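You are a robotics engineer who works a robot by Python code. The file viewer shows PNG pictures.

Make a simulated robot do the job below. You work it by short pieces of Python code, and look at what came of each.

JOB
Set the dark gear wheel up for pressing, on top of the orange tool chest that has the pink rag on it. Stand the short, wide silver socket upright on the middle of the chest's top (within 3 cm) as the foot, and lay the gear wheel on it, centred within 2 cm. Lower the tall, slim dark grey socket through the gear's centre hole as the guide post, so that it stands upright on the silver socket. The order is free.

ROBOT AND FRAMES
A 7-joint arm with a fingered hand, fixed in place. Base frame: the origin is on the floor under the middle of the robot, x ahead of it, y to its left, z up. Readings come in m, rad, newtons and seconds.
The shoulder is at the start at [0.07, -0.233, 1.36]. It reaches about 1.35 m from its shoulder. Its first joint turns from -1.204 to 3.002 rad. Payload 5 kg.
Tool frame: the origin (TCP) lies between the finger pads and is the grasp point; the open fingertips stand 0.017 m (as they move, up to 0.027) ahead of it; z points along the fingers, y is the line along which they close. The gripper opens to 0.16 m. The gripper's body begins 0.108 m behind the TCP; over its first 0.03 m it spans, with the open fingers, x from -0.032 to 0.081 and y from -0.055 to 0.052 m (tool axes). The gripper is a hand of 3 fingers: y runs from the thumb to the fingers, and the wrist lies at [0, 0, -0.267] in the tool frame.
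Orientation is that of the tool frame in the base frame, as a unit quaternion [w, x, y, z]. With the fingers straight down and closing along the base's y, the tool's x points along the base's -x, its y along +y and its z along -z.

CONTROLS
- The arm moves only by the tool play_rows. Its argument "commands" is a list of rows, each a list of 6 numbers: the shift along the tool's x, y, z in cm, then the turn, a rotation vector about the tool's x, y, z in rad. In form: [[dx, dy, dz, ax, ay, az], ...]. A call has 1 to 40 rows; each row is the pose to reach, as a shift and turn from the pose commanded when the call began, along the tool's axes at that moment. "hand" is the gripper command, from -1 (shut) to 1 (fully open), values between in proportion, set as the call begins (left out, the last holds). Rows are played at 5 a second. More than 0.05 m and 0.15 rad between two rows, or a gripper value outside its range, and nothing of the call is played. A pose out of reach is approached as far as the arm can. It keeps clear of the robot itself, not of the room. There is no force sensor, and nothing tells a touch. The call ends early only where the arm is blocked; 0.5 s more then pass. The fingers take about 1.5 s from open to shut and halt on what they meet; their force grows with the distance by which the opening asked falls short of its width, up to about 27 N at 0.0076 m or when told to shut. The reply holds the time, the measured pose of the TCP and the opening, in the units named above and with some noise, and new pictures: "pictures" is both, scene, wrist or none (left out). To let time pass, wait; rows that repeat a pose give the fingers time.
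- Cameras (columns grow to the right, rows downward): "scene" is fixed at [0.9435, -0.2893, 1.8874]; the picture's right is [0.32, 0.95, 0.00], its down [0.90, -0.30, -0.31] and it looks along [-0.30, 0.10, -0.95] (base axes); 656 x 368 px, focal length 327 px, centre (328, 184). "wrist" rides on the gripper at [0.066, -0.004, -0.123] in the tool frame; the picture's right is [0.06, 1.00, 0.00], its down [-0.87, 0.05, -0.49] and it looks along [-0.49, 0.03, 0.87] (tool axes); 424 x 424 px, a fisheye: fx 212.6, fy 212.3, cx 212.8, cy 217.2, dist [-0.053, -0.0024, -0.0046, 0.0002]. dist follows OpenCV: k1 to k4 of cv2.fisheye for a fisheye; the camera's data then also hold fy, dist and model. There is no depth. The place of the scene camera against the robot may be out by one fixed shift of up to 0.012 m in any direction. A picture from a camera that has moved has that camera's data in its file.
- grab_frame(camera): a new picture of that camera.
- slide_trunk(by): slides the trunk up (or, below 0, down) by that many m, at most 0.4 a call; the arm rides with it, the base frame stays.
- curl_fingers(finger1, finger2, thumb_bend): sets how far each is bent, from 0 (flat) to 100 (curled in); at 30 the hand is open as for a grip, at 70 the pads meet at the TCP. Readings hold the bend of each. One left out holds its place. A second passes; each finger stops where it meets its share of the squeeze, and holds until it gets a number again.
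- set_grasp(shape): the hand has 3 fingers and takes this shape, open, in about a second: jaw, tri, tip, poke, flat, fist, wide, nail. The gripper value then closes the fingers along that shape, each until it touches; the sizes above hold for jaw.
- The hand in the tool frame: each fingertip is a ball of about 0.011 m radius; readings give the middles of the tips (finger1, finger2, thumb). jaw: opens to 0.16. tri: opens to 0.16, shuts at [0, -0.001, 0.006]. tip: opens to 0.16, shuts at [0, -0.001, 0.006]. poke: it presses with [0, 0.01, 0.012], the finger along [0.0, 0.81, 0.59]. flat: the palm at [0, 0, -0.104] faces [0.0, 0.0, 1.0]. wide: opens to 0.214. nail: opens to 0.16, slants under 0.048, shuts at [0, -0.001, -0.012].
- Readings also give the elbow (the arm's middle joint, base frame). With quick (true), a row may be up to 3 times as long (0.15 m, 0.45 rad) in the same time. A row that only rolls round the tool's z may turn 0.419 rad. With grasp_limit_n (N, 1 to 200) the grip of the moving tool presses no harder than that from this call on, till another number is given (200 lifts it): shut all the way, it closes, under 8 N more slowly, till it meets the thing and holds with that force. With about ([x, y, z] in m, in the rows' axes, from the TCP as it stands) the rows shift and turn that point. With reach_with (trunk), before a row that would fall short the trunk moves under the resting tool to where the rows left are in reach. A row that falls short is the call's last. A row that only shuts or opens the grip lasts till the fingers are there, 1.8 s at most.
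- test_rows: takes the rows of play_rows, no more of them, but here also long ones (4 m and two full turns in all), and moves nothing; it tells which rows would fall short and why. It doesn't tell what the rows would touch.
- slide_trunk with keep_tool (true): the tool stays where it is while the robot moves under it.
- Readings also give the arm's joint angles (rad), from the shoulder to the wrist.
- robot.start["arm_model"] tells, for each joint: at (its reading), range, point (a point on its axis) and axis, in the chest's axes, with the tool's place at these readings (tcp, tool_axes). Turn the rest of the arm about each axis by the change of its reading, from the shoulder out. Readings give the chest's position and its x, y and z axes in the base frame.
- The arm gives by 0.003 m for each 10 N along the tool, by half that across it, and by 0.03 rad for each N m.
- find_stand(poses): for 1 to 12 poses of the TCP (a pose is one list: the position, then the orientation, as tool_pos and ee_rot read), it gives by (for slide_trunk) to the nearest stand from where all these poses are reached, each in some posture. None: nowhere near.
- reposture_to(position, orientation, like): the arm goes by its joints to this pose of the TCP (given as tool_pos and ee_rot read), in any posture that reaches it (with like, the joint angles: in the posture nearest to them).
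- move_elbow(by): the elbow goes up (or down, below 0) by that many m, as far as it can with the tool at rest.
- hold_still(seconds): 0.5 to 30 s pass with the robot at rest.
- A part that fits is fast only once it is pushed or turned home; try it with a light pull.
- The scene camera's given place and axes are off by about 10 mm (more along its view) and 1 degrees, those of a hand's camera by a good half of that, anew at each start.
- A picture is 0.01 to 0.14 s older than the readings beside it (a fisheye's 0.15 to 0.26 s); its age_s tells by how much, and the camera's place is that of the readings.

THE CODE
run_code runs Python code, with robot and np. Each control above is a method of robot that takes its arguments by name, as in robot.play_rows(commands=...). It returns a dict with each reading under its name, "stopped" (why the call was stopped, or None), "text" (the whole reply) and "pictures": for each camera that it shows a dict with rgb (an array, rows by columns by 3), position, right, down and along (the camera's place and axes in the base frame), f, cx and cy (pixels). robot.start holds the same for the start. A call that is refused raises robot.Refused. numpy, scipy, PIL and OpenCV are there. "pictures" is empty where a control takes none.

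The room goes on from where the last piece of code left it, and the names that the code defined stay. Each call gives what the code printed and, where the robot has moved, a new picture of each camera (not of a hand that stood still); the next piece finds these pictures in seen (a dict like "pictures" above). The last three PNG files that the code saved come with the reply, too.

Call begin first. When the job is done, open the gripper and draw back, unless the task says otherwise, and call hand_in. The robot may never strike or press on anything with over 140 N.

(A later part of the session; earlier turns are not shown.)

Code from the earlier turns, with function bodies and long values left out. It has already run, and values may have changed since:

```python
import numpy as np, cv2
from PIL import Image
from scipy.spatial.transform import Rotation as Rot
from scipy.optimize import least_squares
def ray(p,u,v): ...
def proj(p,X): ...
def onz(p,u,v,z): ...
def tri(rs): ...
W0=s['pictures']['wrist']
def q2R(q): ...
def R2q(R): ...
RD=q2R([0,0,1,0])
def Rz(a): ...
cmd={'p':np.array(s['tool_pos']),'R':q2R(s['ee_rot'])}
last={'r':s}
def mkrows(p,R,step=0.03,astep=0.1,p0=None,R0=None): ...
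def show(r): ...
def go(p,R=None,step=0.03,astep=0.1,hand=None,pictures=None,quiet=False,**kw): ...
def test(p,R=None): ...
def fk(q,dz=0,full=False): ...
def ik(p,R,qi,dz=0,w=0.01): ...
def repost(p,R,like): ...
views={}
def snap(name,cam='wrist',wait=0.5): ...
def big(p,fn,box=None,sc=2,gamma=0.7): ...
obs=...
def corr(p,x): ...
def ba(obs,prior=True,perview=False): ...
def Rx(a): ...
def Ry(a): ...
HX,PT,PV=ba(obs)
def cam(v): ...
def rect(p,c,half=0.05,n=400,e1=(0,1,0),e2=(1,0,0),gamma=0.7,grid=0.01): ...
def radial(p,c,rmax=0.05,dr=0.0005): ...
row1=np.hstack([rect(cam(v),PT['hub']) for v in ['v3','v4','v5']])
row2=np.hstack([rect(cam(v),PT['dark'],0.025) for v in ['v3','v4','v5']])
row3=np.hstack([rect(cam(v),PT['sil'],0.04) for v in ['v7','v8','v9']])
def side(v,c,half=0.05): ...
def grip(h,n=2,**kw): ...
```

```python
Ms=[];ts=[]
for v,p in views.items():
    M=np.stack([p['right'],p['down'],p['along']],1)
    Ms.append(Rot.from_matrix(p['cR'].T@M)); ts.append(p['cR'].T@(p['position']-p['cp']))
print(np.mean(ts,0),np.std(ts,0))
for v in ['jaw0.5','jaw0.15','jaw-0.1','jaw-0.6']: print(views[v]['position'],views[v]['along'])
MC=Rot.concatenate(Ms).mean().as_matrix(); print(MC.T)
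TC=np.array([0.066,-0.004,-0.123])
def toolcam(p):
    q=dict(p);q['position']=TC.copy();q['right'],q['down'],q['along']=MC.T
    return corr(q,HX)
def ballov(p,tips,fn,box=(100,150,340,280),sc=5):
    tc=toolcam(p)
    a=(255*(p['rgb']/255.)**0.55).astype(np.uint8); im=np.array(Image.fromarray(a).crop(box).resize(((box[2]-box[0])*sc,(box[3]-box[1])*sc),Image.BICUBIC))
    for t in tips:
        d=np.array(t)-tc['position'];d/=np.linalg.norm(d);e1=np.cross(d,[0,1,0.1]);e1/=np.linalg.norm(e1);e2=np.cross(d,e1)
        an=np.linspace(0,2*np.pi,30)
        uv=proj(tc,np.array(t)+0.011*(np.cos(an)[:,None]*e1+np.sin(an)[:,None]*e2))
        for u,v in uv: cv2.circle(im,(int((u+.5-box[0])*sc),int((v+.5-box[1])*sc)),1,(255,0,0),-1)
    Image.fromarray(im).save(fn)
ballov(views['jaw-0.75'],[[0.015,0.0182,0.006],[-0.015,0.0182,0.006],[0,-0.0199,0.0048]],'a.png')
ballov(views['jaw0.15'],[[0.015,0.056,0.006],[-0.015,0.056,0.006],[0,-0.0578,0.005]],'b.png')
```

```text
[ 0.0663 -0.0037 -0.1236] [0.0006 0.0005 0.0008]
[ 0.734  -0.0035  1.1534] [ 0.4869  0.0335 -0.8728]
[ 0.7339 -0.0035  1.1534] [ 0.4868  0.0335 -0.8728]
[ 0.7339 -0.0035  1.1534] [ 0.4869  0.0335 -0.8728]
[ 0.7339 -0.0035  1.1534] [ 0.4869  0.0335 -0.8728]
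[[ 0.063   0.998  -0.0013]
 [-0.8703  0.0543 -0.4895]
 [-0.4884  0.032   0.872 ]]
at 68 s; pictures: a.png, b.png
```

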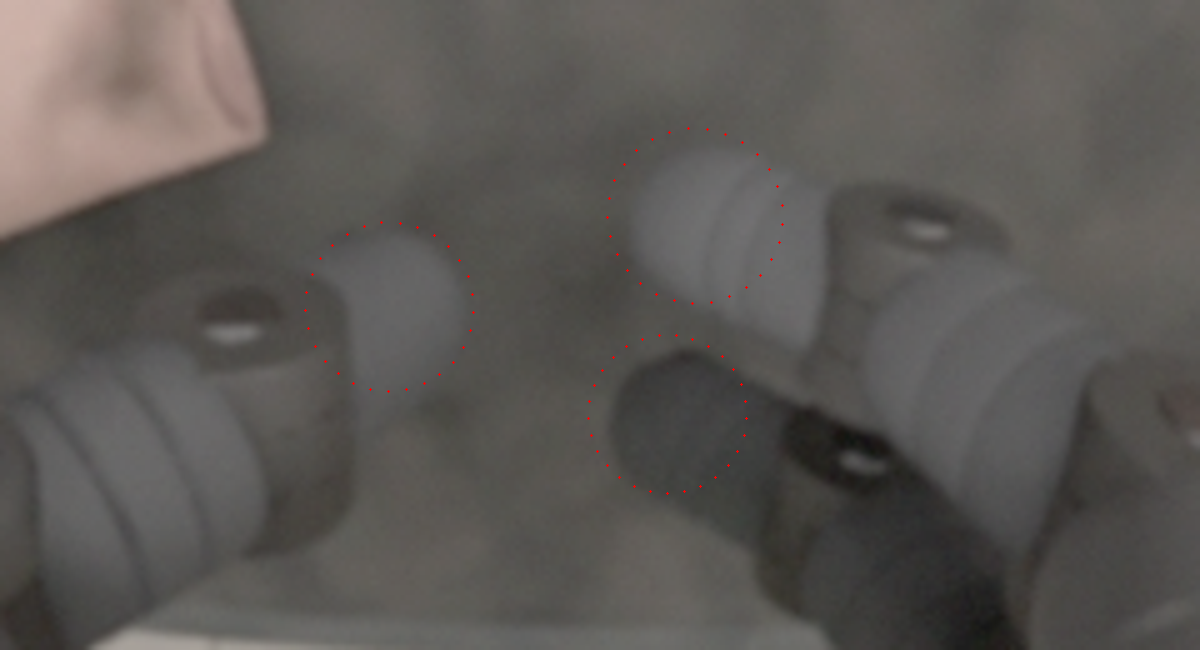

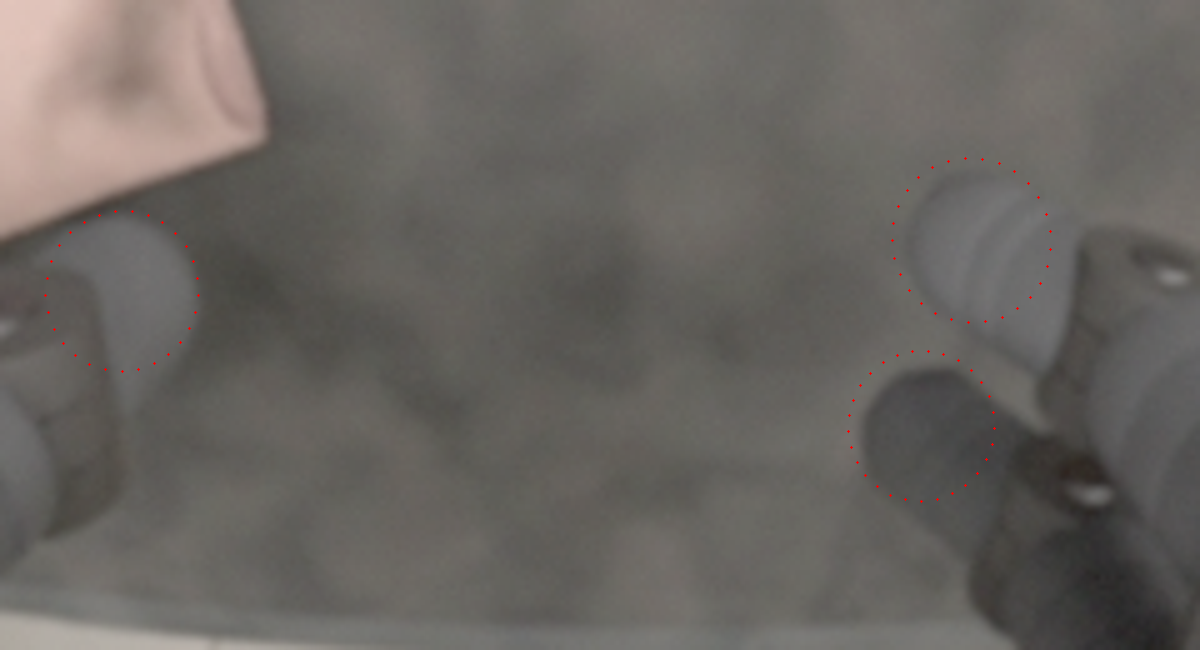

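```python
def tri2(d): return tri([ray(cam(v),uv[0]/2-.5,uv[1]/2-.5) for v,uv in d.items()])
print('peg',tri2({'v8':(78,436),'v9':(371,632),'v1':(230,555)}))
print('handle end',tri2({'v9':(349,720),'v1':(218,603)}), tri([ray(cam('v1'),109,301.5),ray(corr(W0,HX),252,355)]))
print('sil',tri2({'v8':(270,409),'v9':(482,469),'v7':(217,523)}))
grip(0.2)
for yaw in [0,30,45]: test([1.03,-0.27,0.99],Rz(yaw)@RD)
```

```text
peg (array([ 1.0399, -0.4236,  0.9311]), [np.float64(0.001306041964010277), np.float64(0.0012544805301287969), np.float64(0.00018189601133990302)])
handle end (array([ 1.0192, -0.4019,  1.0236]), [np.float64(0.00011530165950283427), np.float64(0.00011530165950282037)]) (array([ 1.0177, -0.3996,  1.0271]), [np.float64(0.0014092176375545414), np.float64(0.0014092176375547418)])
sil (array([ 1.0289, -0.269 ,  0.8978]), [np.float64(6.436377208558104e-05), np.float64(5.764225915668013e-05), np.float64(1.7432308250727076e-05)])
hand 0.2 w 0.0945 bend [46.0, 46.0, 47.0] tips [[0.0153, 0.0582, 0.0061], [-0.0148, 0.0573, 0.0066], [-0.0006, -0.0593, 0.0055]] pos [0.7986, 0.0, 1.0306] None
every row is in reach
fingertips at the last pose, as now bent (base frame): [[1.015, -0.212, 0.984], [1.045, -0.212, 0.984], [1.03, -0.33, 0.985]]
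every row is in reach
fingertips at the last pose, as now bent (base frame): [[0.988, -0.227, 0.984], [1.014, -0.212, 0.984], [1.06, -0.322, 0.985]]
every row is in reach
fingertips at the last pose, as now bent (base frame): [[0.979, -0.24, 0.984], [1.0, -0.218, 0.984], [1.073, -0.313, 0.985]]
at 70 s; pictures: scene, wrist
```

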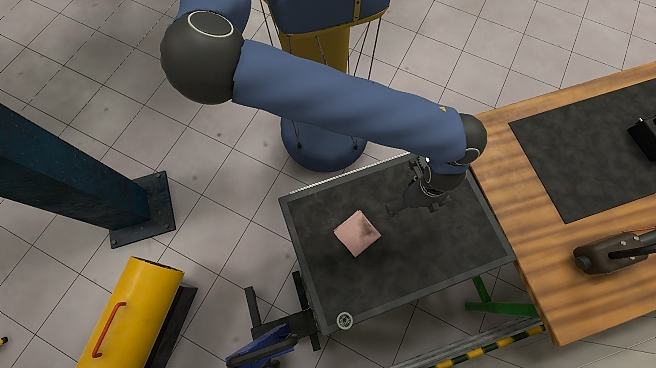

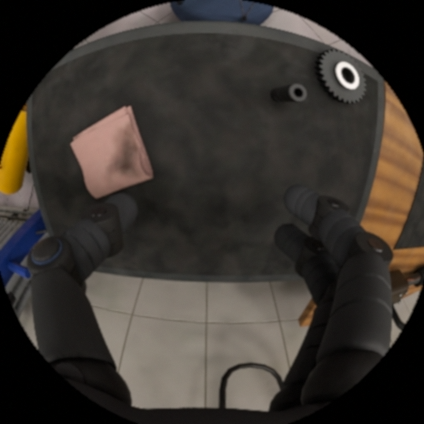

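```python
Rs=Rz(-75)@RD
go([0.95,-0.19,1.02],Rs)
test([1.029,-0.269,0.885],Rs)
go([1.02,-0.265,0.98],Rs);snap('s1');print(last['r']['joint angles'])
big(views['s1'],'a.png')
```

```text
t 73.1 pos [0.9491, -0.1912, 1.0211] q [0.001, 0.608, 0.794, -0.001] w 0.0945 stop None | err [-0.0009 -0.0012  0.0011] [ 0.0004 -0.0028 -0.002 ]
every row is in reach
fingertips at the last pose, as now bent (base frame): [[1.081, -0.24, 0.879], [1.089, -0.269, 0.879], [0.971, -0.285, 0.88]]
t 74.5 pos [1.0205, -0.264, 0.9796] q [-0.001, 0.608, 0.794, -0.001] w 0.0945 stop None | err [ 0.0005  0.001  -0.0004] [ 0.0028  0.0004 -0.002 ]
[1.761, 0.321, -2.162, 0.913, -1.244, 0.457, 1.922]
at 75 s; pictures: scene, wrist, a.png
```

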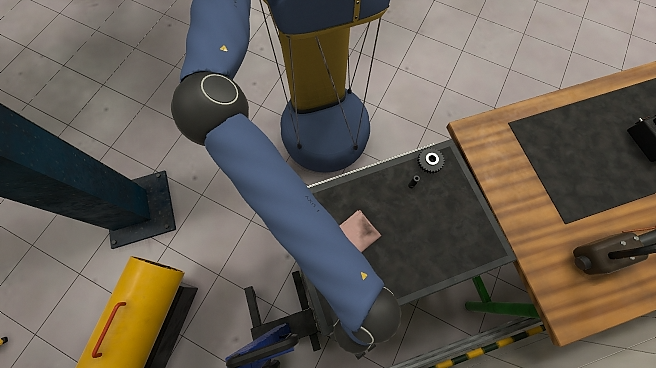

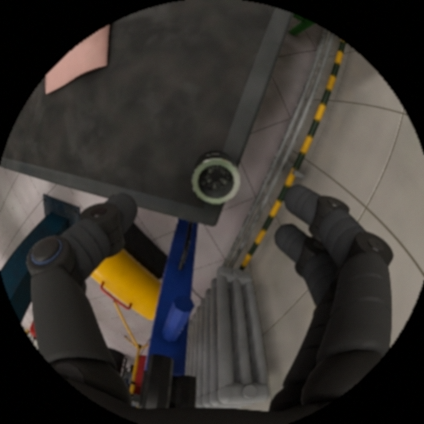

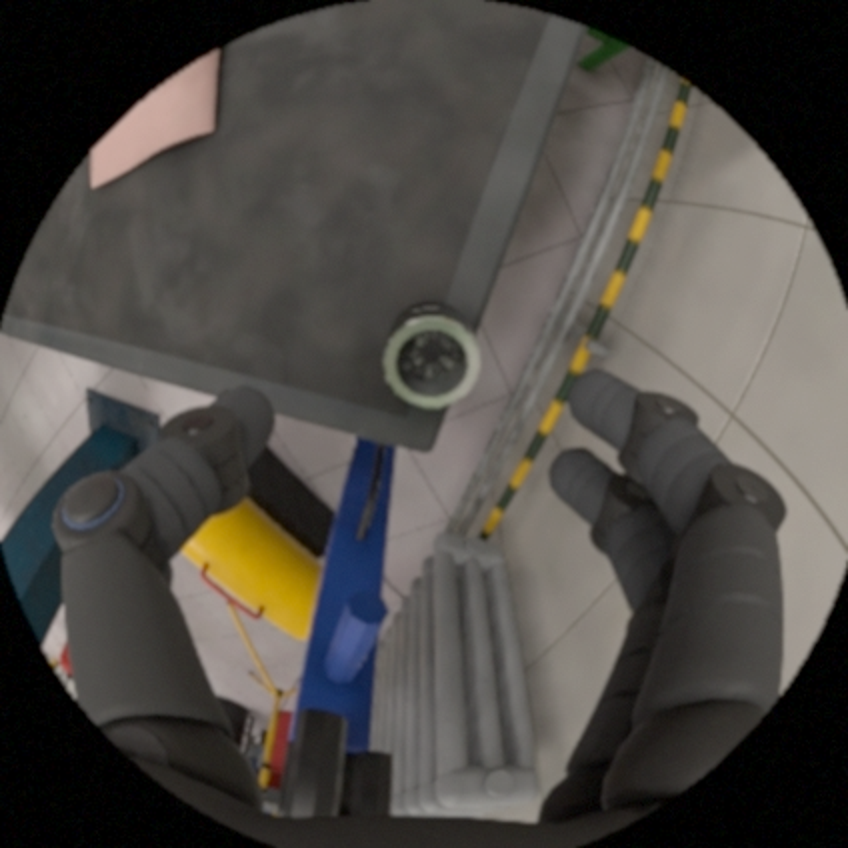

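```python
from scipy.ndimage import gaussian_filter1d, map_coordinates
def edges(p,c,r,sign,win=0.004,angs=None,minc=3):
    g=p['rgb'].astype(float).mean(2)
    a=np.radians(np.arange(0,360,6) if angs is None else np.array(angs));rs=np.linspace(r-win,r+win,41);out=[]
    for t in a:
        X=np.array(c)+rs[:,None]*np.array([np.cos(t),np.sin(t),0]);uv=proj(p,X)
        f=map_coordinates(g,[uv[:,1],uv[:,0]],order=3,prefilter=False)
        d=sign*np.gradient(gaussian_filter1d(f,1.5,mode='nearest'));k=np.argmax(d)
        if 2<k<38 and d[k]*10>minc:
            o=(d[k-1]-d[k+1])/(2*(d[k-1]-2*d[k]+d[k+1]))
            out.append(uv[k]+o*(uv[k+1]-uv[k-1])/2)
    return np.array(out)
def fitring(ps,c,rings,fixz=False,it=3,win=0.004):
    c=np.array(c,float);R=[r for r,s_ in rings]
    for _ in range(it):
        D=[]
        for p in ps:
            for j,(r,sg) in enumerate(rings):
                E=edges(p,c,R[j],sg,win)
                if len(E): D.append((j,np.array(p['position']),np.array([ray(p,*e)[1] for e in E])))
        def res(x):
            z=c[2] if fixz else x[2]
            return np.concatenate([np.linalg.norm((o+d*((z-o[2])/d[:,2])[:,None])[:,:2]-x[:2],axis=1)-x[3+j] for j,o,d in D])
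        r=least_squares(res,np.r_[c,R],loss='cauchy',f_scale=0.0004,x_scale=0.001)
        c=np.r_[r.x[:2],c[2] if fixz else r.x[2]];R=list(r.x[3:])
    return c,np.array(R),float(np.median(np.abs(r.fun))),len(r.fun)
print(fitring([cam(v) for v in ['v8','v9','s1']],[1.031,-0.271,0.9],[(0.0175,1),(0.024,-1)]))
for v in ['v8','v9','s1']: print(v,fitring([cam(v)],[1.031,-0.271,0.9],[(0.0175,1),(0.024,-1)],True))
print(fitring([cam(v) for v in ['v2','v3','v4','v5','v6','v10','v11']],PT['hub'],[(0.0125,1),(0.0222,-1)]))
print(fitring([cam(v) for v in ['v2','v3','v4','v5','v6','v10']],PT['dark'],[(0.005,1),(0.010,-1)],win=0.0025))
Image.fromarray(np.hstack([rect(cam(v),[1.03,-0.27,0.9],0.04,500) for v in ['v8','s1']])).save('a.png')
```

```text
(array([ 1.0279, -0.2686,  0.9045]), array([0.0168, 0.0231]), 0.00025931114729669906, 360)
v8 (array([ 1.0303, -0.2706,  0.9   ]), array([0.0171, 0.0236]), 0.000181847913843982, 120)
v9 (array([ 1.0304, -0.2705,  0.9   ]), array([0.0171, 0.0236]), 0.00017152813889978816, 120)
s1 (array([ 1.0285, -0.2707,  0.9   ]), array([0.0175, 0.0236]), 0.00014840623893581928, 120)
(array([0.6421, 0.1785, 0.8922]), array([0.0123, 0.0221]), 0.0002177602254826447, 840)
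(array([0.7029, 0.0821, 0.9396]), array([0.0046, 0.0098]), 0.0002711781286049214, 716)
at 75 s; pictures: a.png
```

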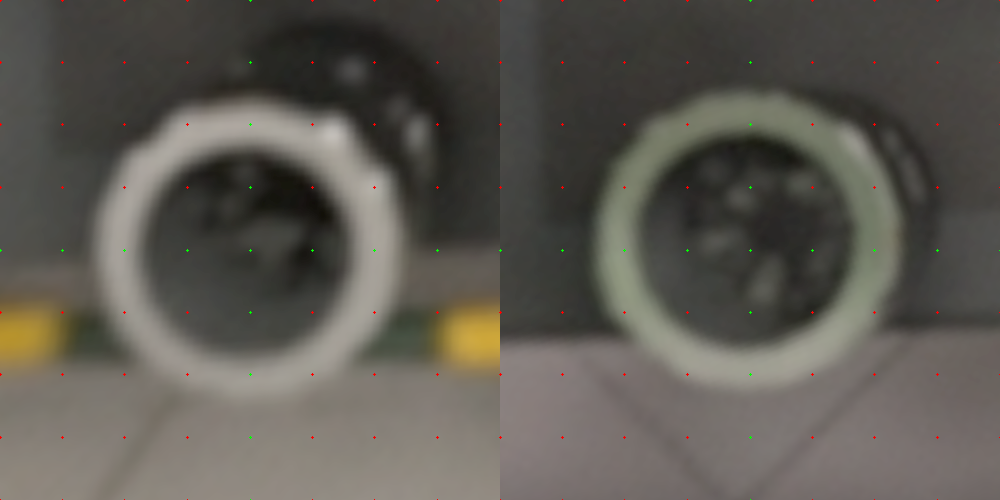

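```python
SIL=np.array([1.0279,-0.2686,0.9045])
def circ(c,r,n=48):
    a=np.linspace(0,2*np.pi,n,endpoint=False);return np.array(c)+r*np.stack([np.cos(a),np.sin(a),0*a],1)
def ov(p,sets,ctr,half=40,sc=6,gamma=0.6):
    u,v=proj(p,ctr)[0];box=(int(u-half),int(v-half),int(u-half)+2*half,int(v-half)+2*half)
    a=(255*(p['rgb']/255.)**gamma).astype(np.uint8); im=np.array(Image.fromarray(a).crop(box).resize((2*half*sc,2*half*sc),Image.BICUBIC))
    cols=[(255,0,0),(0,255,0),(0,128,255),(255,255,0),(255,0,255)]
    for i,X in enumerate(sets):
        for u,v in proj(p,X): cv2.circle(im,(int((u+.5-box[0])*sc),int((v+.5-box[1])*sc)),1,cols[i%5],-1)
    return im
for v in ['v7','v8','v9','s1']: print(v,proj(cam(v),SIL)*2+1,proj(cam(v),[1.0289,-0.269,0.8978])*2+1)
Image.fromarray(np.hstack([ov(cam(v),[circ(SIL,0.0231),circ(SIL,0.0168),circ([*SIL[:2],0.865],0.0231)],SIL,32) for v in ['v7','v8','v9','s1']])).save('a.png')
```

```text
v7 [[214.5327 527.274 ]] [[217.0397 523.0862]]
v8 [[266.8628 412.6946]] [[269.947  409.0656]]
v9 [[482.4658 473.9274]] [[482.1489 468.9461]]
s1 [[432.3633 363.4767]] [[433.8618 360.0011]]
at 75 s; pictures: a.png
```

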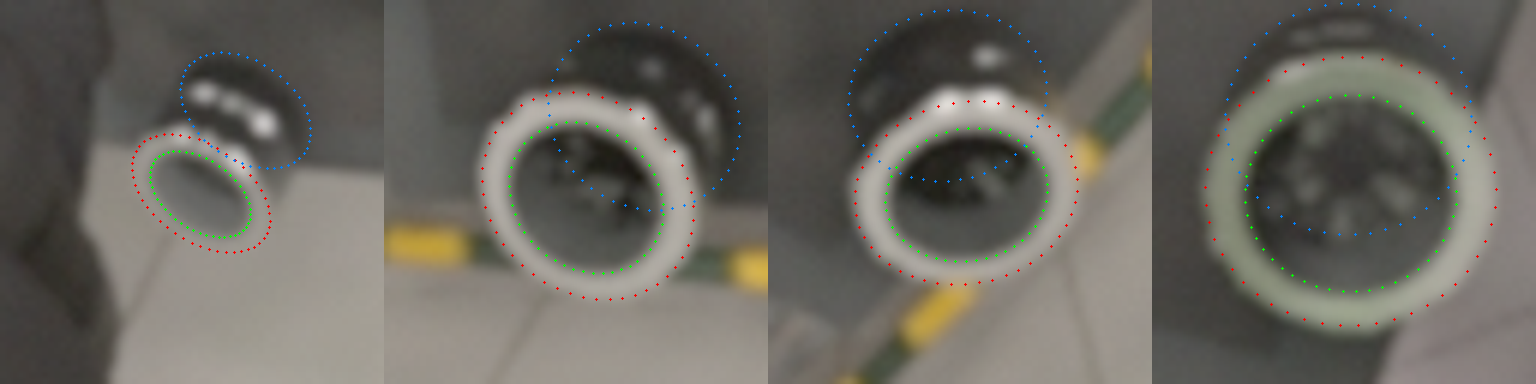

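```python
ZT=0.865
gp=np.r_[SIL[:2],0.894]-Rs[:,1]*0.001
go([gp[0],gp[1],0.94],hand=0.0,step=0.015);snap('s2')
print(fitring([cam('s2')],SIL,[(0.0168,1),(0.0231,-1)],True))
print(fitring([cam(v) for v in ['v8','v9','s1','s2']],SIL,[(0.0168,1),(0.0231,-1)]))
big(views['s2'],'a.png')
```

```text
t 76.2 pos [1.0276, -0.268, 0.9398] q [0.0, 0.608, 0.794, -0.001] w 0.0794 stop None | err [ 0.0007  0.0009 -0.0002] [ 0.0016 -0.0012 -0.002 ]
(array([ 1.0276, -0.2675,  0.9045]), array([0.0172, 0.023 ]), 0.00018234059728883603, 120)
(array([ 1.0277, -0.2683,  0.9048]), array([0.0168, 0.0231]), 0.0003451475234201463, 480)
at 77 s; pictures: scene, wrist, a.png
```

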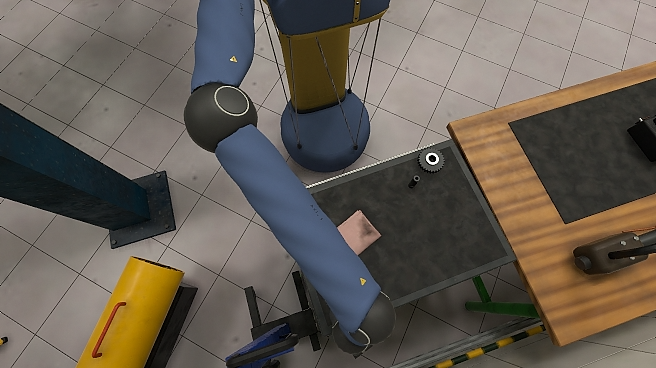

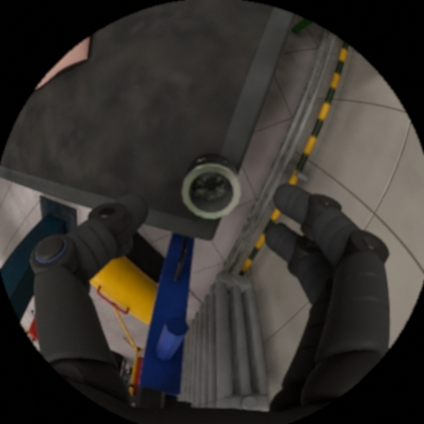

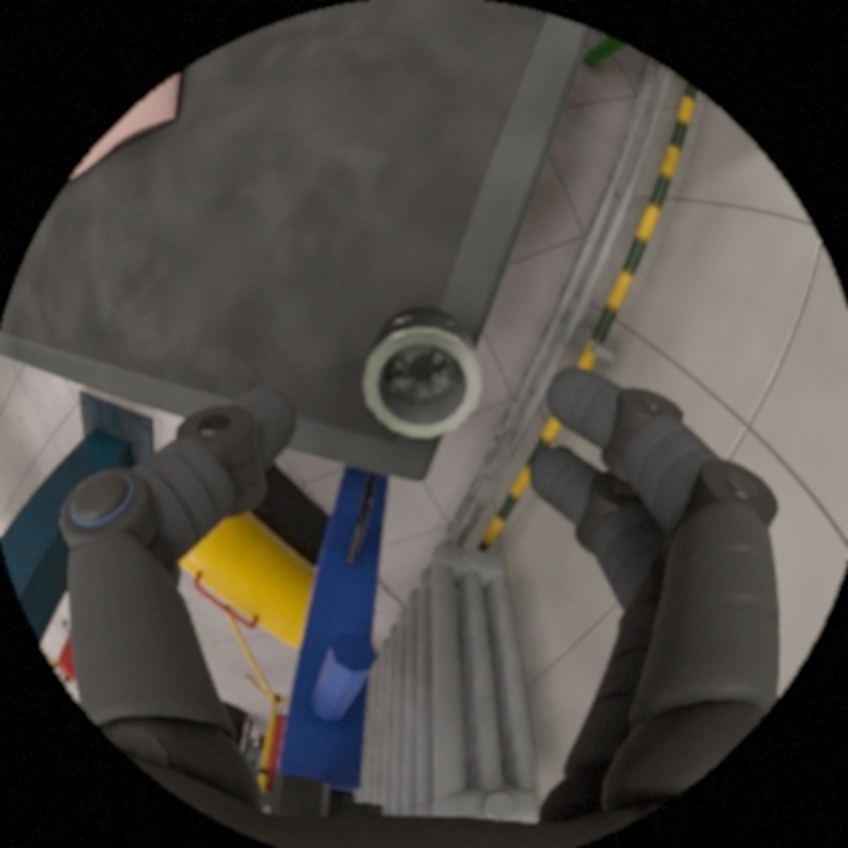

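```python
gp=np.r_[1.0277,-0.268,0.894]-Rs[:,1]*0.001
go(gp,step=0.01);snap('s3')
print(fitring([cam('s3')],SIL,[(0.0168,1),(0.0231,-1)],True))
grip(-0.3)
r=grip(-1,4,grasp_limit_n=18)
snap('s4')
print(fitring([cam('s4')],SIL,[(0.0168,1),(0.0231,-1)],True))
big(views['s3'],'a.png',(110,130,320,290),4);big(views['s4'],'b.png',(110,130,320,290),4)
```

```text
t 78.3 pos [1.0268, -0.2682, 0.895] q [-0.001, 0.608, 0.794, -0.001] w 0.0796 stop None | err [0.0001 0.0001 0.001 ] [ 0.0028  0.0004 -0.002 ]
(array([ 1.0279, -0.2675,  0.9045]), array([0.0173, 0.0228]), 0.0001507433805463844, 119)
hand -0.3 w 0.0553 bend [56.0, 56.0, 56.0] tips [[0.0153, 0.0378, 0.0056], [-0.0148, 0.0382, 0.006], [0.0003, -0.0397, 0.0046]] pos [1.0269, -0.2682, 0.895] None
hand -1 w 0.0371 bend [61.0, 61.0, 61.0] tips [[0.0143, 0.0289, 0.0059], [-0.015, 0.0282, 0.0054], [-0.0002, -0.0302, 0.0054]] pos [1.0267, -0.2685, 0.8925] None
(array([ 1.027 , -0.2673,  0.9045]), array([0.0172, 0.0226]), 0.00012193558359178958, 118)
at 83 s; pictures: scene, wrist, a.png, b.png
```

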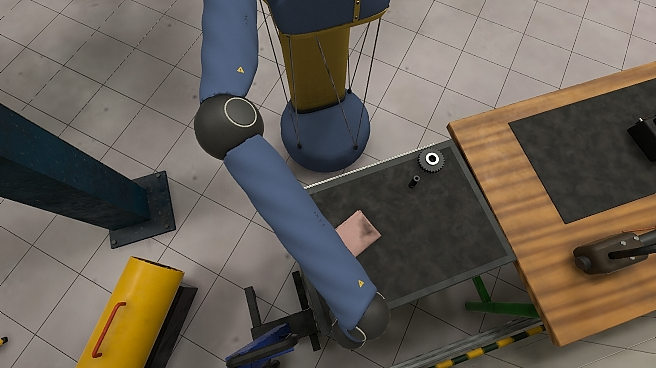

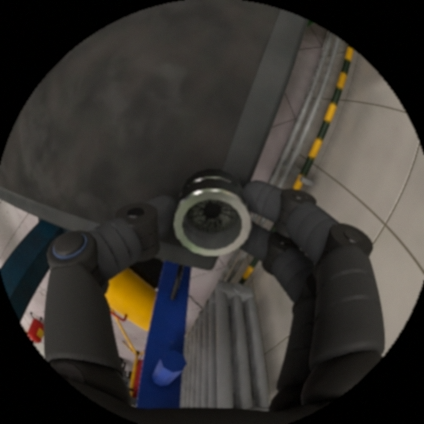

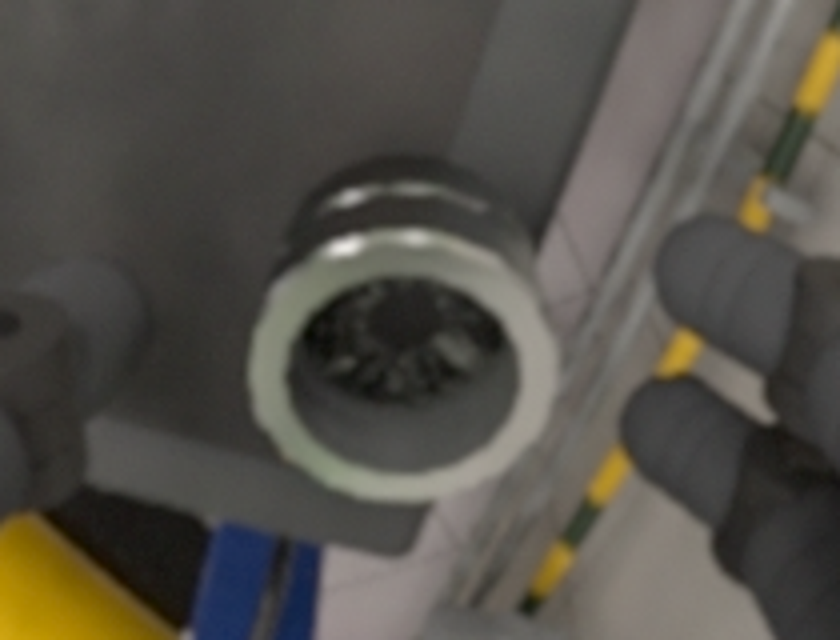

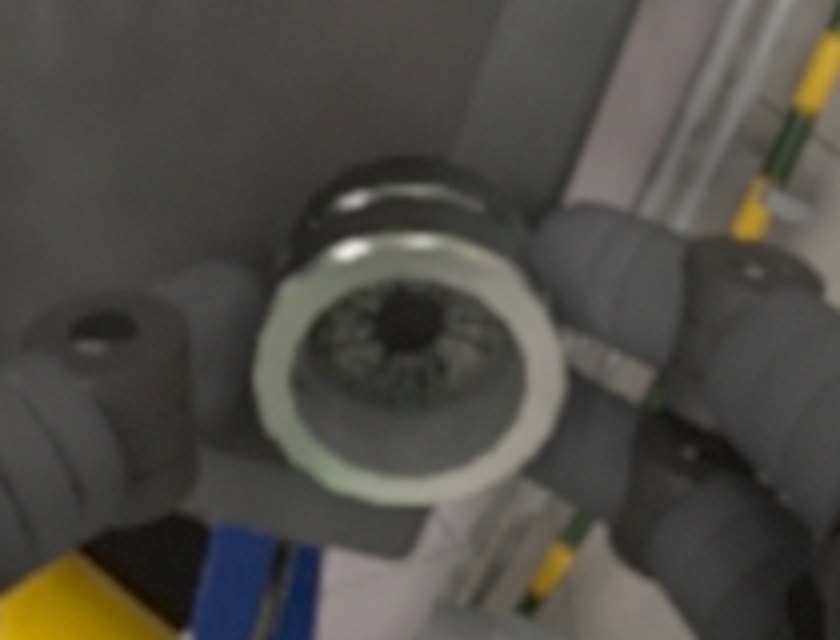

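```python
go(cmd['p']+[0,0,0.02],step=0.007);go(cmd['p']+[0,0,0.05],step=0.015);snap('s5')
def toolpose(p):
    M=np.stack([p['right'],p['down'],p['along']],1);U,_,Vt=np.linalg.svd(M);R=U@Vt@MC.T
    return p['position']-R@TC,R
for v in ['s4','s5']:
    tp_,R_=toolpose(views[v]);print(tp_)
    for dz in [0.010,0.012,0.014]:
        c,Rr,e,n=fitring([cam(v)],tp_+[0,0,dz],[(0.0172,1),(0.0228,-1)],True);print(v,R_.T@(c-tp_),Rr,e)
big(views['s5'],'a.png',(110,130,320,290),4)
```

```text
t 84.3 pos [1.0263, -0.2687, 0.9125] q [0.0, 0.608, 0.794, -0.001] w 0.0363 stop None | err [-0.0004 -0.0004 -0.0015] [ 0.0016 -0.0012 -0.002 ]
t 85.6 pos [1.0261, -0.2676, 0.9636] q [0.001, 0.608, 0.794, 0.0] w 0.0363 stop None | err [-0.0006  0.0007 -0.0004] [-0.0012 -0.0016 -0.002 ]
[ 1.0248 -0.2686  0.8927]
s4 [-0.0005  0.0025 -0.01  ] [0.0175 0.023 ] 0.00012241495347055723
s4 [ 0.0007  0.0024 -0.012 ] [0.0171 0.0226] 0.00012189189567544424
s4 [ 0.002   0.0023 -0.014 ] [0.0168 0.0222] 0.00012136169479052585
[ 1.0254 -0.2677  0.9644]
s5 [-0.0005  0.0029 -0.01  ] [0.0174 0.023 ] 0.00013246023092909273
s5 [ 0.0008  0.0028 -0.012 ] [0.017  0.0225] 0.0001359542266446117
s5 [ 0.0021  0.0027 -0.014 ] [0.0167 0.0221] 0.00013589002549802866
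at 86 s; pictures: scene, wrist, a.png
```

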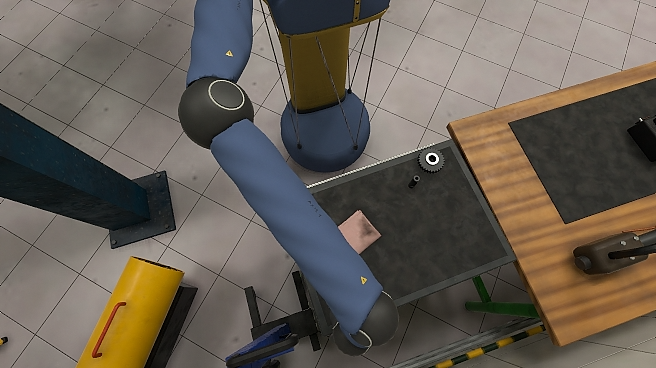

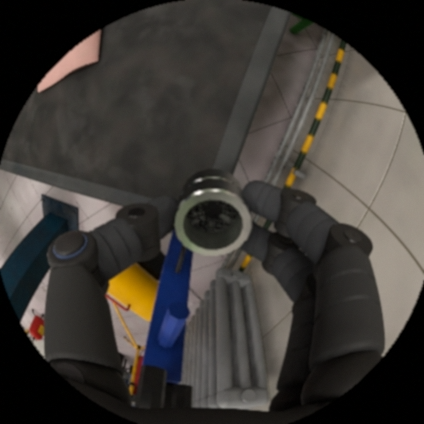

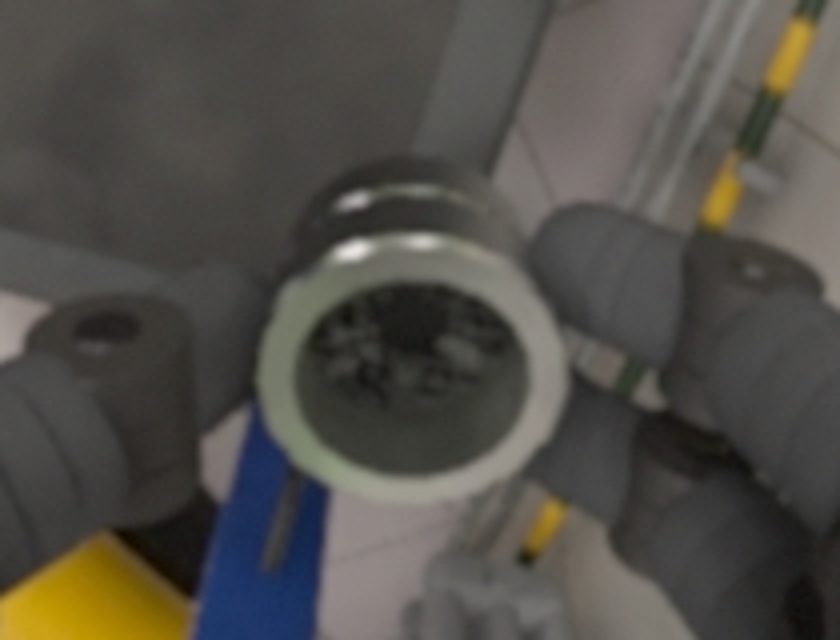

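```python
MID=np.array([0.8195,-0.0245])
Rp=Rz(-60)@RD
off=Rp@np.array([0,0.0027,0])
test([MID[0]-off[0],MID[1]-off[1],0.964],Rp)
go([0.96,-0.18,0.97],Rp,step=0.02)
go([MID[0]-off[0],MID[1]-off[1],0.96],Rp,step=0.02)
go([MID[0]-off[0],MID[1]-off[1],0.91],Rp,step=0.012);snap('s6');print(last['r']['joint angles'])
big(views['s6'],'a.png')
```

```text
every row is in reach
fingertips at the last pose, as now bent (base frame): [[0.835, 0.002, 0.958], [0.849, -0.025, 0.958], [0.792, -0.04, 0.96]]
t 87.8 pos [0.959, -0.1818, 0.9689] q [-0.001, 0.501, 0.866, 0.002] w 0.0363 stop None | err [-0.001  -0.0018 -0.0011] [-0.0025  0.0037  0.0018]
t 91.0 pos [0.8169, -0.0268, 0.9597] q [-0.001, 0.501, 0.866, 0.002] w 0.0363 stop None | err [-0.0003 -0.0009 -0.0003] [-0.0025  0.0037  0.0018]
t 92.5 pos [0.8172, -0.0253, 0.9102] q [-0.001, 0.501, 0.866, 0.002] w 0.0361 stop None | err [0.     0.0006 0.0002] [-0.0025  0.0037  0.0018]
[1.742, 0.302, -2.04, 1.559, -1.15, 0.164, 2.304]
at 93 s; pictures: scene, wrist, a.png
```

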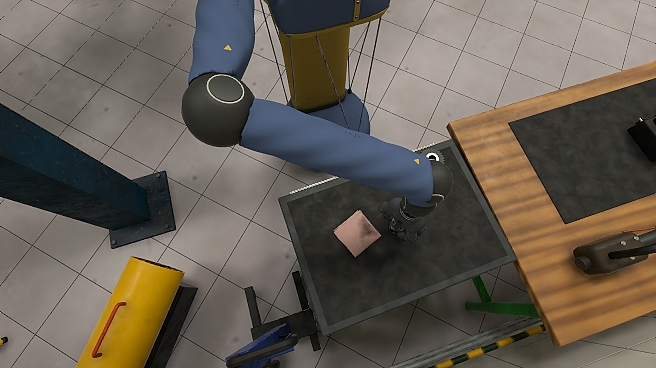

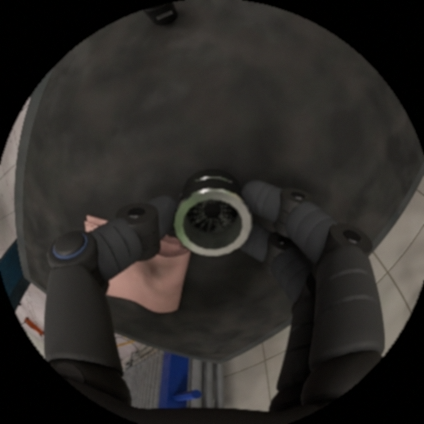

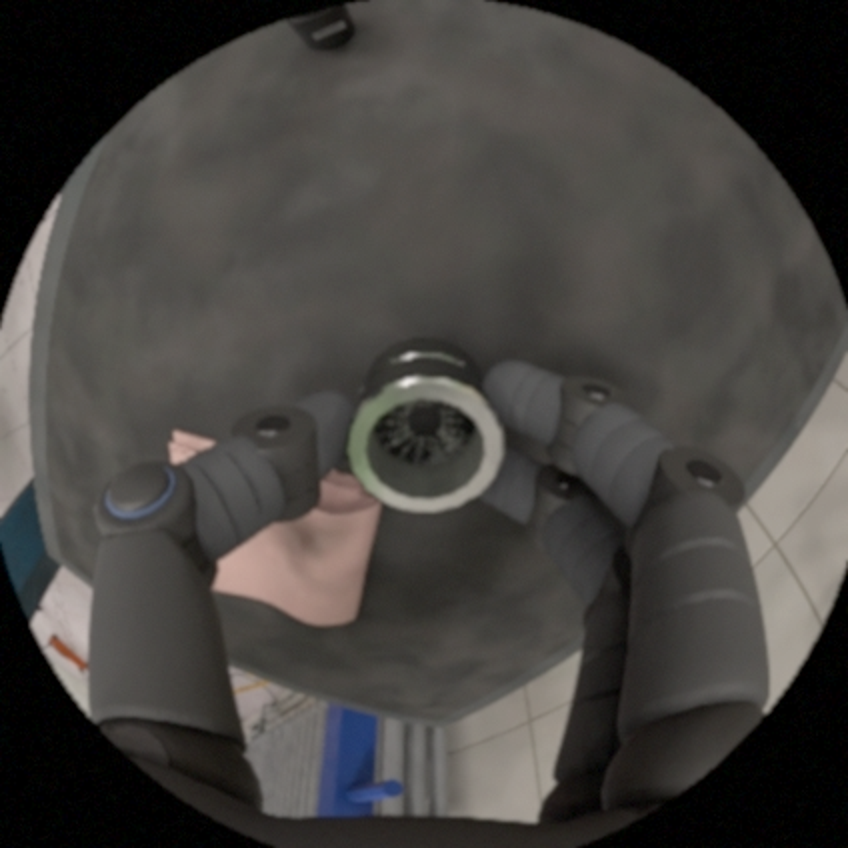

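```python
x,y=cmd['p'][:2]
for z in [0.899,0.895,0.892]:
    go([x,y,z],step=0.004)
snap('s7')
print(fitring([cam('s7')],[*MID,0.9045],[(0.0172,1),(0.0228,-1)],True))
grip(-0.5,3);grip(-0.35,2);grip(-0.1,2)
go([x,y,0.95],step=0.012);snap('s8')
print(fitring([cam('s8')],[*MID,0.9045],[(0.0172,1),(0.0228,-1)],True))
big(views['s8'],'a.png')
```

```text
t 93.8 pos [0.8154, -0.0255, 0.8989] q [-0.001, 0.501, 0.866, 0.002] w 0.0361 stop None | err [-0.0018  0.0004 -0.0001] [-0.0025  0.0037  0.0018]
t 94.6 pos [0.8178, -0.0252, 0.8947] q [-0.001, 0.502, 0.865, 0.003] w 0.0361 stop None | err [ 0.0006  0.0007 -0.0003] [-0.0042  0.0047  0.0045]
t 95.5 pos [0.8166, -0.0249, 0.8934] q [0.001, 0.501, 0.866, 0.001] w 0.0361 stop None | err [-0.0006  0.001   0.0014] [-0.0027 -0.0007  0.0018]
(array([ 0.8181, -0.0242,  0.9045]), array([0.0173, 0.0229]), 0.00010277052344038855, 120)
hand -0.5 w 0.0396 bend [60.0, 60.0, 61.0] tips [[0.0147, 0.0315, 0.0052], [-0.0148, 0.0307, 0.0059], [-0.0001, -0.0315, 0.0047]] pos [0.8175, -0.0256, 0.8926] None
hand -0.35 w 0.052 bend [57.0, 57.0, 57.0] tips [[0.0153, 0.0369, 0.0059], [-0.0148, 0.0372, 0.0057], [0.0005, -0.0376, 0.0051]] pos [0.8174, -0.0253, 0.8928] None
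hand -0.1 w 0.0717 bend [52.0, 52.0, 52.0] tips [[0.0151, 0.0465, 0.0056], [-0.0156, 0.0461, 0.0055], [0.0001, -0.048, 0.005]] pos [0.8174, -0.0253, 0.8928] None
t 100.2 pos [0.8164, -0.0257, 0.9506] q [0.0, 0.5, 0.866, -0.001] w 0.0717 stop None | err [-0.0008  0.0002  0.0006] [ 0.0017 -0.001   0.    ]
(array([ 0.8172, -0.0236,  0.9045]), array([0.0171, 0.0232]), 0.0001650936972836317, 120)
at 101 s; pictures: scene, wrist, a.png
```

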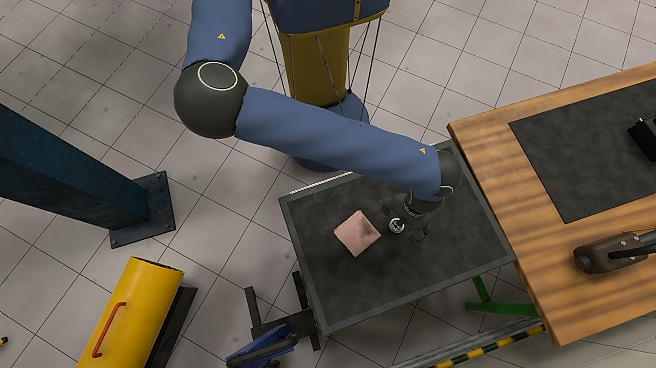

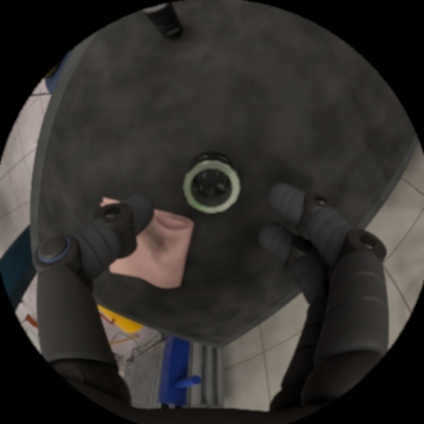

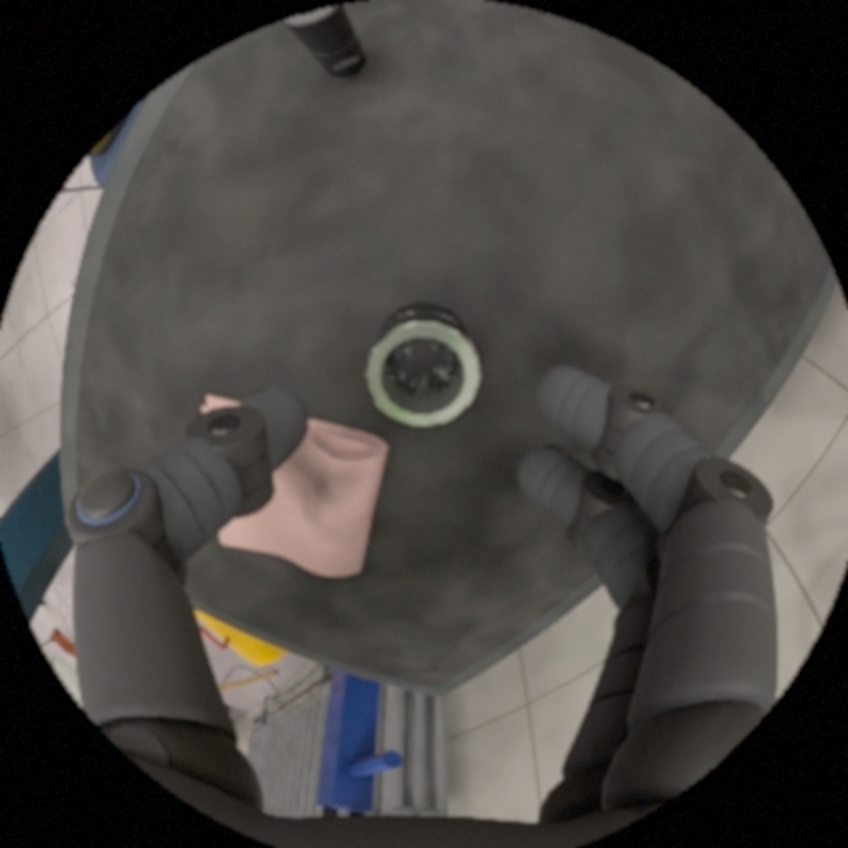

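```python
go([x,y,0.985],step=0.015)
go([0.8175+0.064,-0.02,0.95],Rz(0)@RD,step=0.02);snap('s9')
go([0.8175,-0.024,0.94],Rz(0)@RD,step=0.02);snap('s10')
go([0.8175,-0.024,0.97],Rz(0)@RD,step=0.02)
go([0.8175,-0.024,0.97],Rz(90)@RD,astep=0.14);snap('s11')
for v in ['s8','s9','s10','s11']: print(v,fitring([cam(v)],[*MID,0.9045],[(0.0172,1),(0.0228,-1)],True))
SM,_,_,_=fitring([cam(v) for v in ['s8','s9','s10','s11']],[*MID,0.9045],[(0.0172,1),(0.0228,-1)]);print(SM)
Image.fromarray(np.vstack([np.hstack([rect(cam(v),[*SM[:2],z],0.03,360,gamma=0.5,grid=0.005) for v in ['s8','s9','s10','s11']]) for z in [0.89,0.885,0.88]])).save('a.png')
```

```text
t 101.8 pos [0.8176, -0.025, 0.985] q [0.0, 0.501, 0.865, 0.0] w 0.0717 stop None | err [0.0004 0.0009 0.    ] [0.     0.     0.0028]
t 104.5 pos [0.8813, -0.02, 0.9498] q [-0.003, 0.0, 1.0, -0.001] w 0.0717 stop None | err [-0.0002  0.     -0.0002] [0.002 0.006 0.   ]
t 106.1 pos [0.8171, -0.0241, 0.9406] q [0.0, 0.0, 1.0, -0.001] w 0.0717 stop None | err [-0.0004 -0.0001  0.0006] [0.002 0.    0.   ]
t 107.5 pos [0.8179, -0.024, 0.9699] q [0.0, 0.0, 1.0, 0.0] w 0.0717 stop None | err [ 0.0004  0.     -0.0001] [0. 0. 0.]
t 110.3 pos [0.8183, -0.0243, 0.9698] q [0.0, 0.708, -0.706, -0.002] w 0.0714 stop None | err [ 0.0008 -0.0003 -0.0002] [-0.0028 -0.0028 -0.0028]
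s8 (array([ 0.8172, -0.0236,  0.9045]), array([0.0171, 0.0232]), 0.0001650936972836317, 120)
s9 (array([ 0.8183, -0.0232,  0.9045]), array([0.0171, 0.0227]), 0.00013342605593243476, 120)
s10 (array([ 0.8189, -0.0236,  0.9045]), array([0.0171, 0.023 ]), 0.00010462673757169125, 120)
s11 (array([ 0.8181, -0.0235,  0.9045]), array([0.017, 0.023]), 0.00021963859280229106, 120)
[ 0.8182 -0.0235  0.905 ]
at 111 s; pictures: scene, wrist, a.png
```

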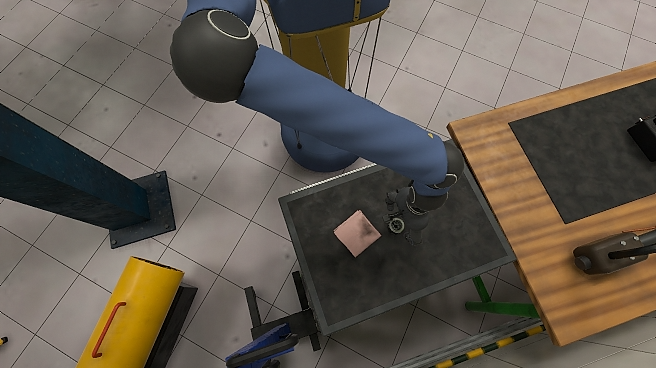

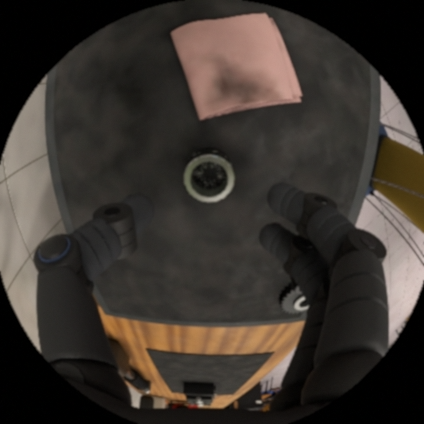

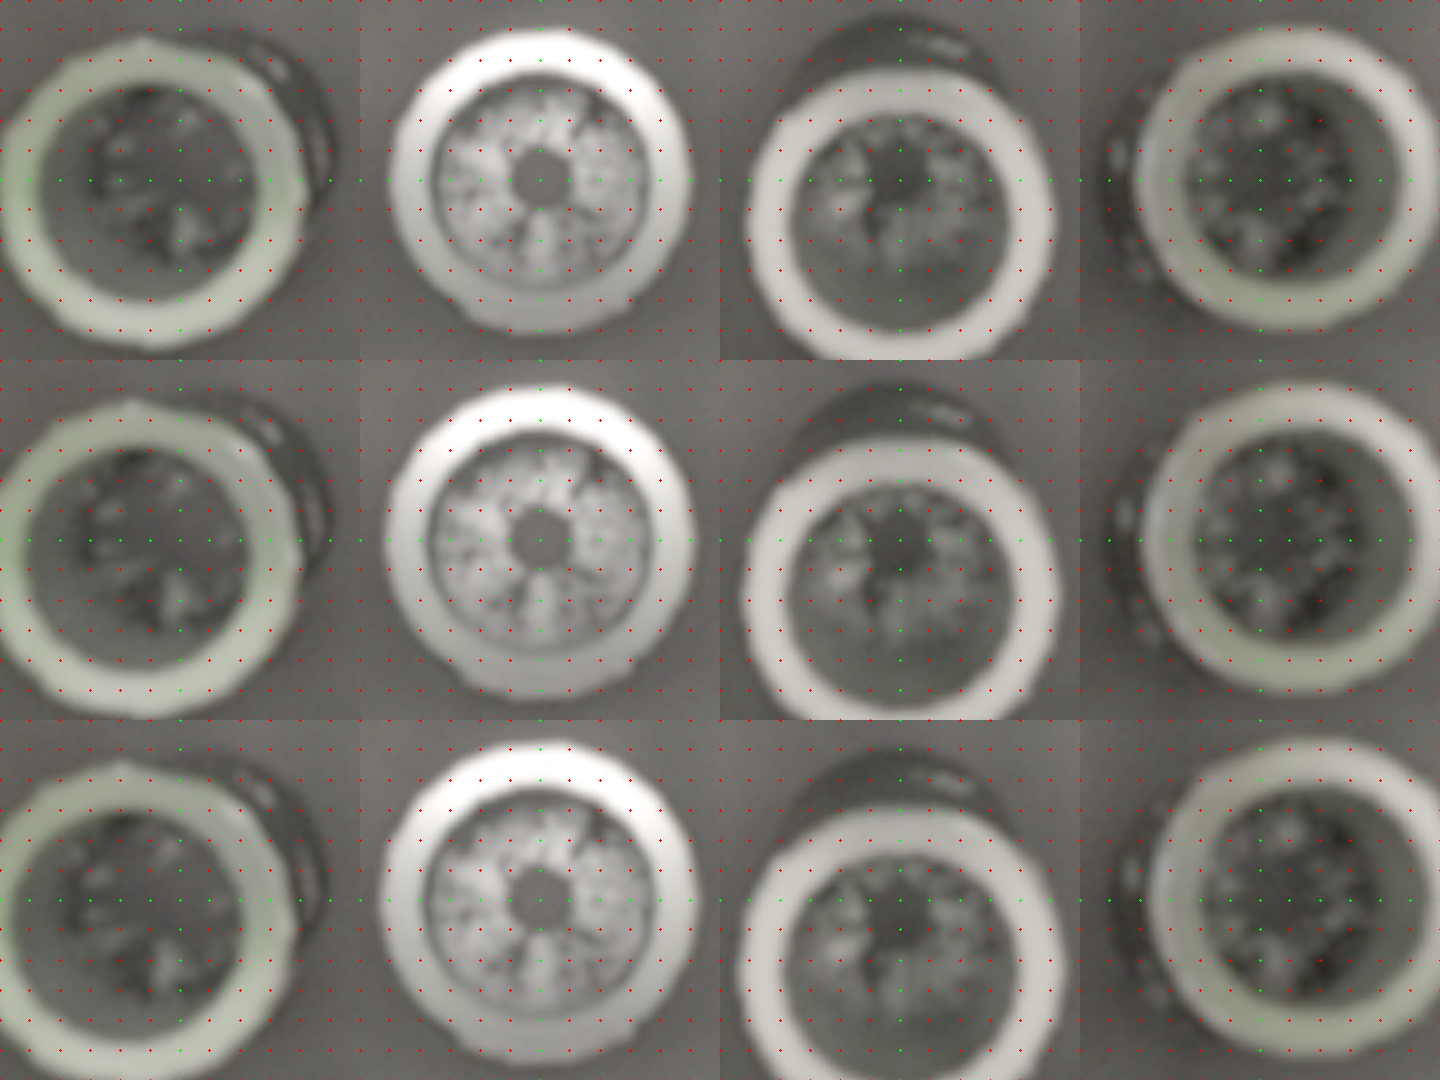

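```python
o,d=ray(cam('s4'),110+410/4-.5,130+320/4-.5)
for z in [0.884,0.887,0.89]: print(z,o+d*(z-o[2])/d[2])
GH=np.array([0.6421,0.1785,0.8922]);DK=np.array([0.7029,0.0821,0.9396])
ims=[ov(cam(v),[circ([*GH[:2],0.865],0.045,96),circ([*GH[:2],0.884],0.045,96),circ(GH,0.0222)],GH-[0,0,0.012],45,8) for v in ['v11','v12']]
Image.fromarray(np.hstack(ims)).save('a.png')
ims=[ov(cam(v),[circ([*DK[:2],0.865],0.01,24),circ(DK,0.01,24)],DK-[0,0,0.037],45,8) for v in ['v11','v12']]
Image.fromarray(np.hstack(ims)).save('b.png')
go([0.8175,-0.024,1.01],Rz(45)@RD)
Rg=Rz(0)@RD
go([GH[0],GH[1],1.01],Rg,hand=0.5)
go([GH[0],GH[1],0.95],Rg,step=0.015);snap('g1');print(last['r']['joint angles'])
print(fitring([cam('g1')],GH,[(0.0125,1),(0.0222,-1)],True))
```

```text
0.884 [ 1.0272 -0.2675  0.884 ]
0.887 [ 1.0267 -0.266   0.887 ]
0.89 [ 1.0261 -0.2645  0.89  ]
t 112.8 pos [0.8176, -0.0234, 1.0109] q [0.001, -0.381, 0.925, 0.001] w 0.0714 stop None | err [0.0001 0.0006 0.0009] [-0.0011 -0.0026  0.004 ]
t 115.0 pos [0.6425, 0.1771, 1.0077] q [-0.001, 0.001, 1.0, -0.001] w 0.1188 stop None | err [ 0.0004 -0.0014 -0.0023] [0.002 0.002 0.002]
t 116.4 pos [0.6431, 0.1782, 0.9507] q [-0.002, -0.001, 1.0, -0.001] w 0.1188 stop None | err [ 0.001  -0.0003  0.0007] [ 0.002  0.004 -0.002]
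[1.794, 0.035, -1.936, 1.766, -1.182, 0.152, 1.717]
(array([0.6411, 0.1783, 0.8922]), array([0.0128, 0.0218]), 0.00010290719037924119, 120)
at 117 s; pictures: scene, wrist, a.png, b.png
```

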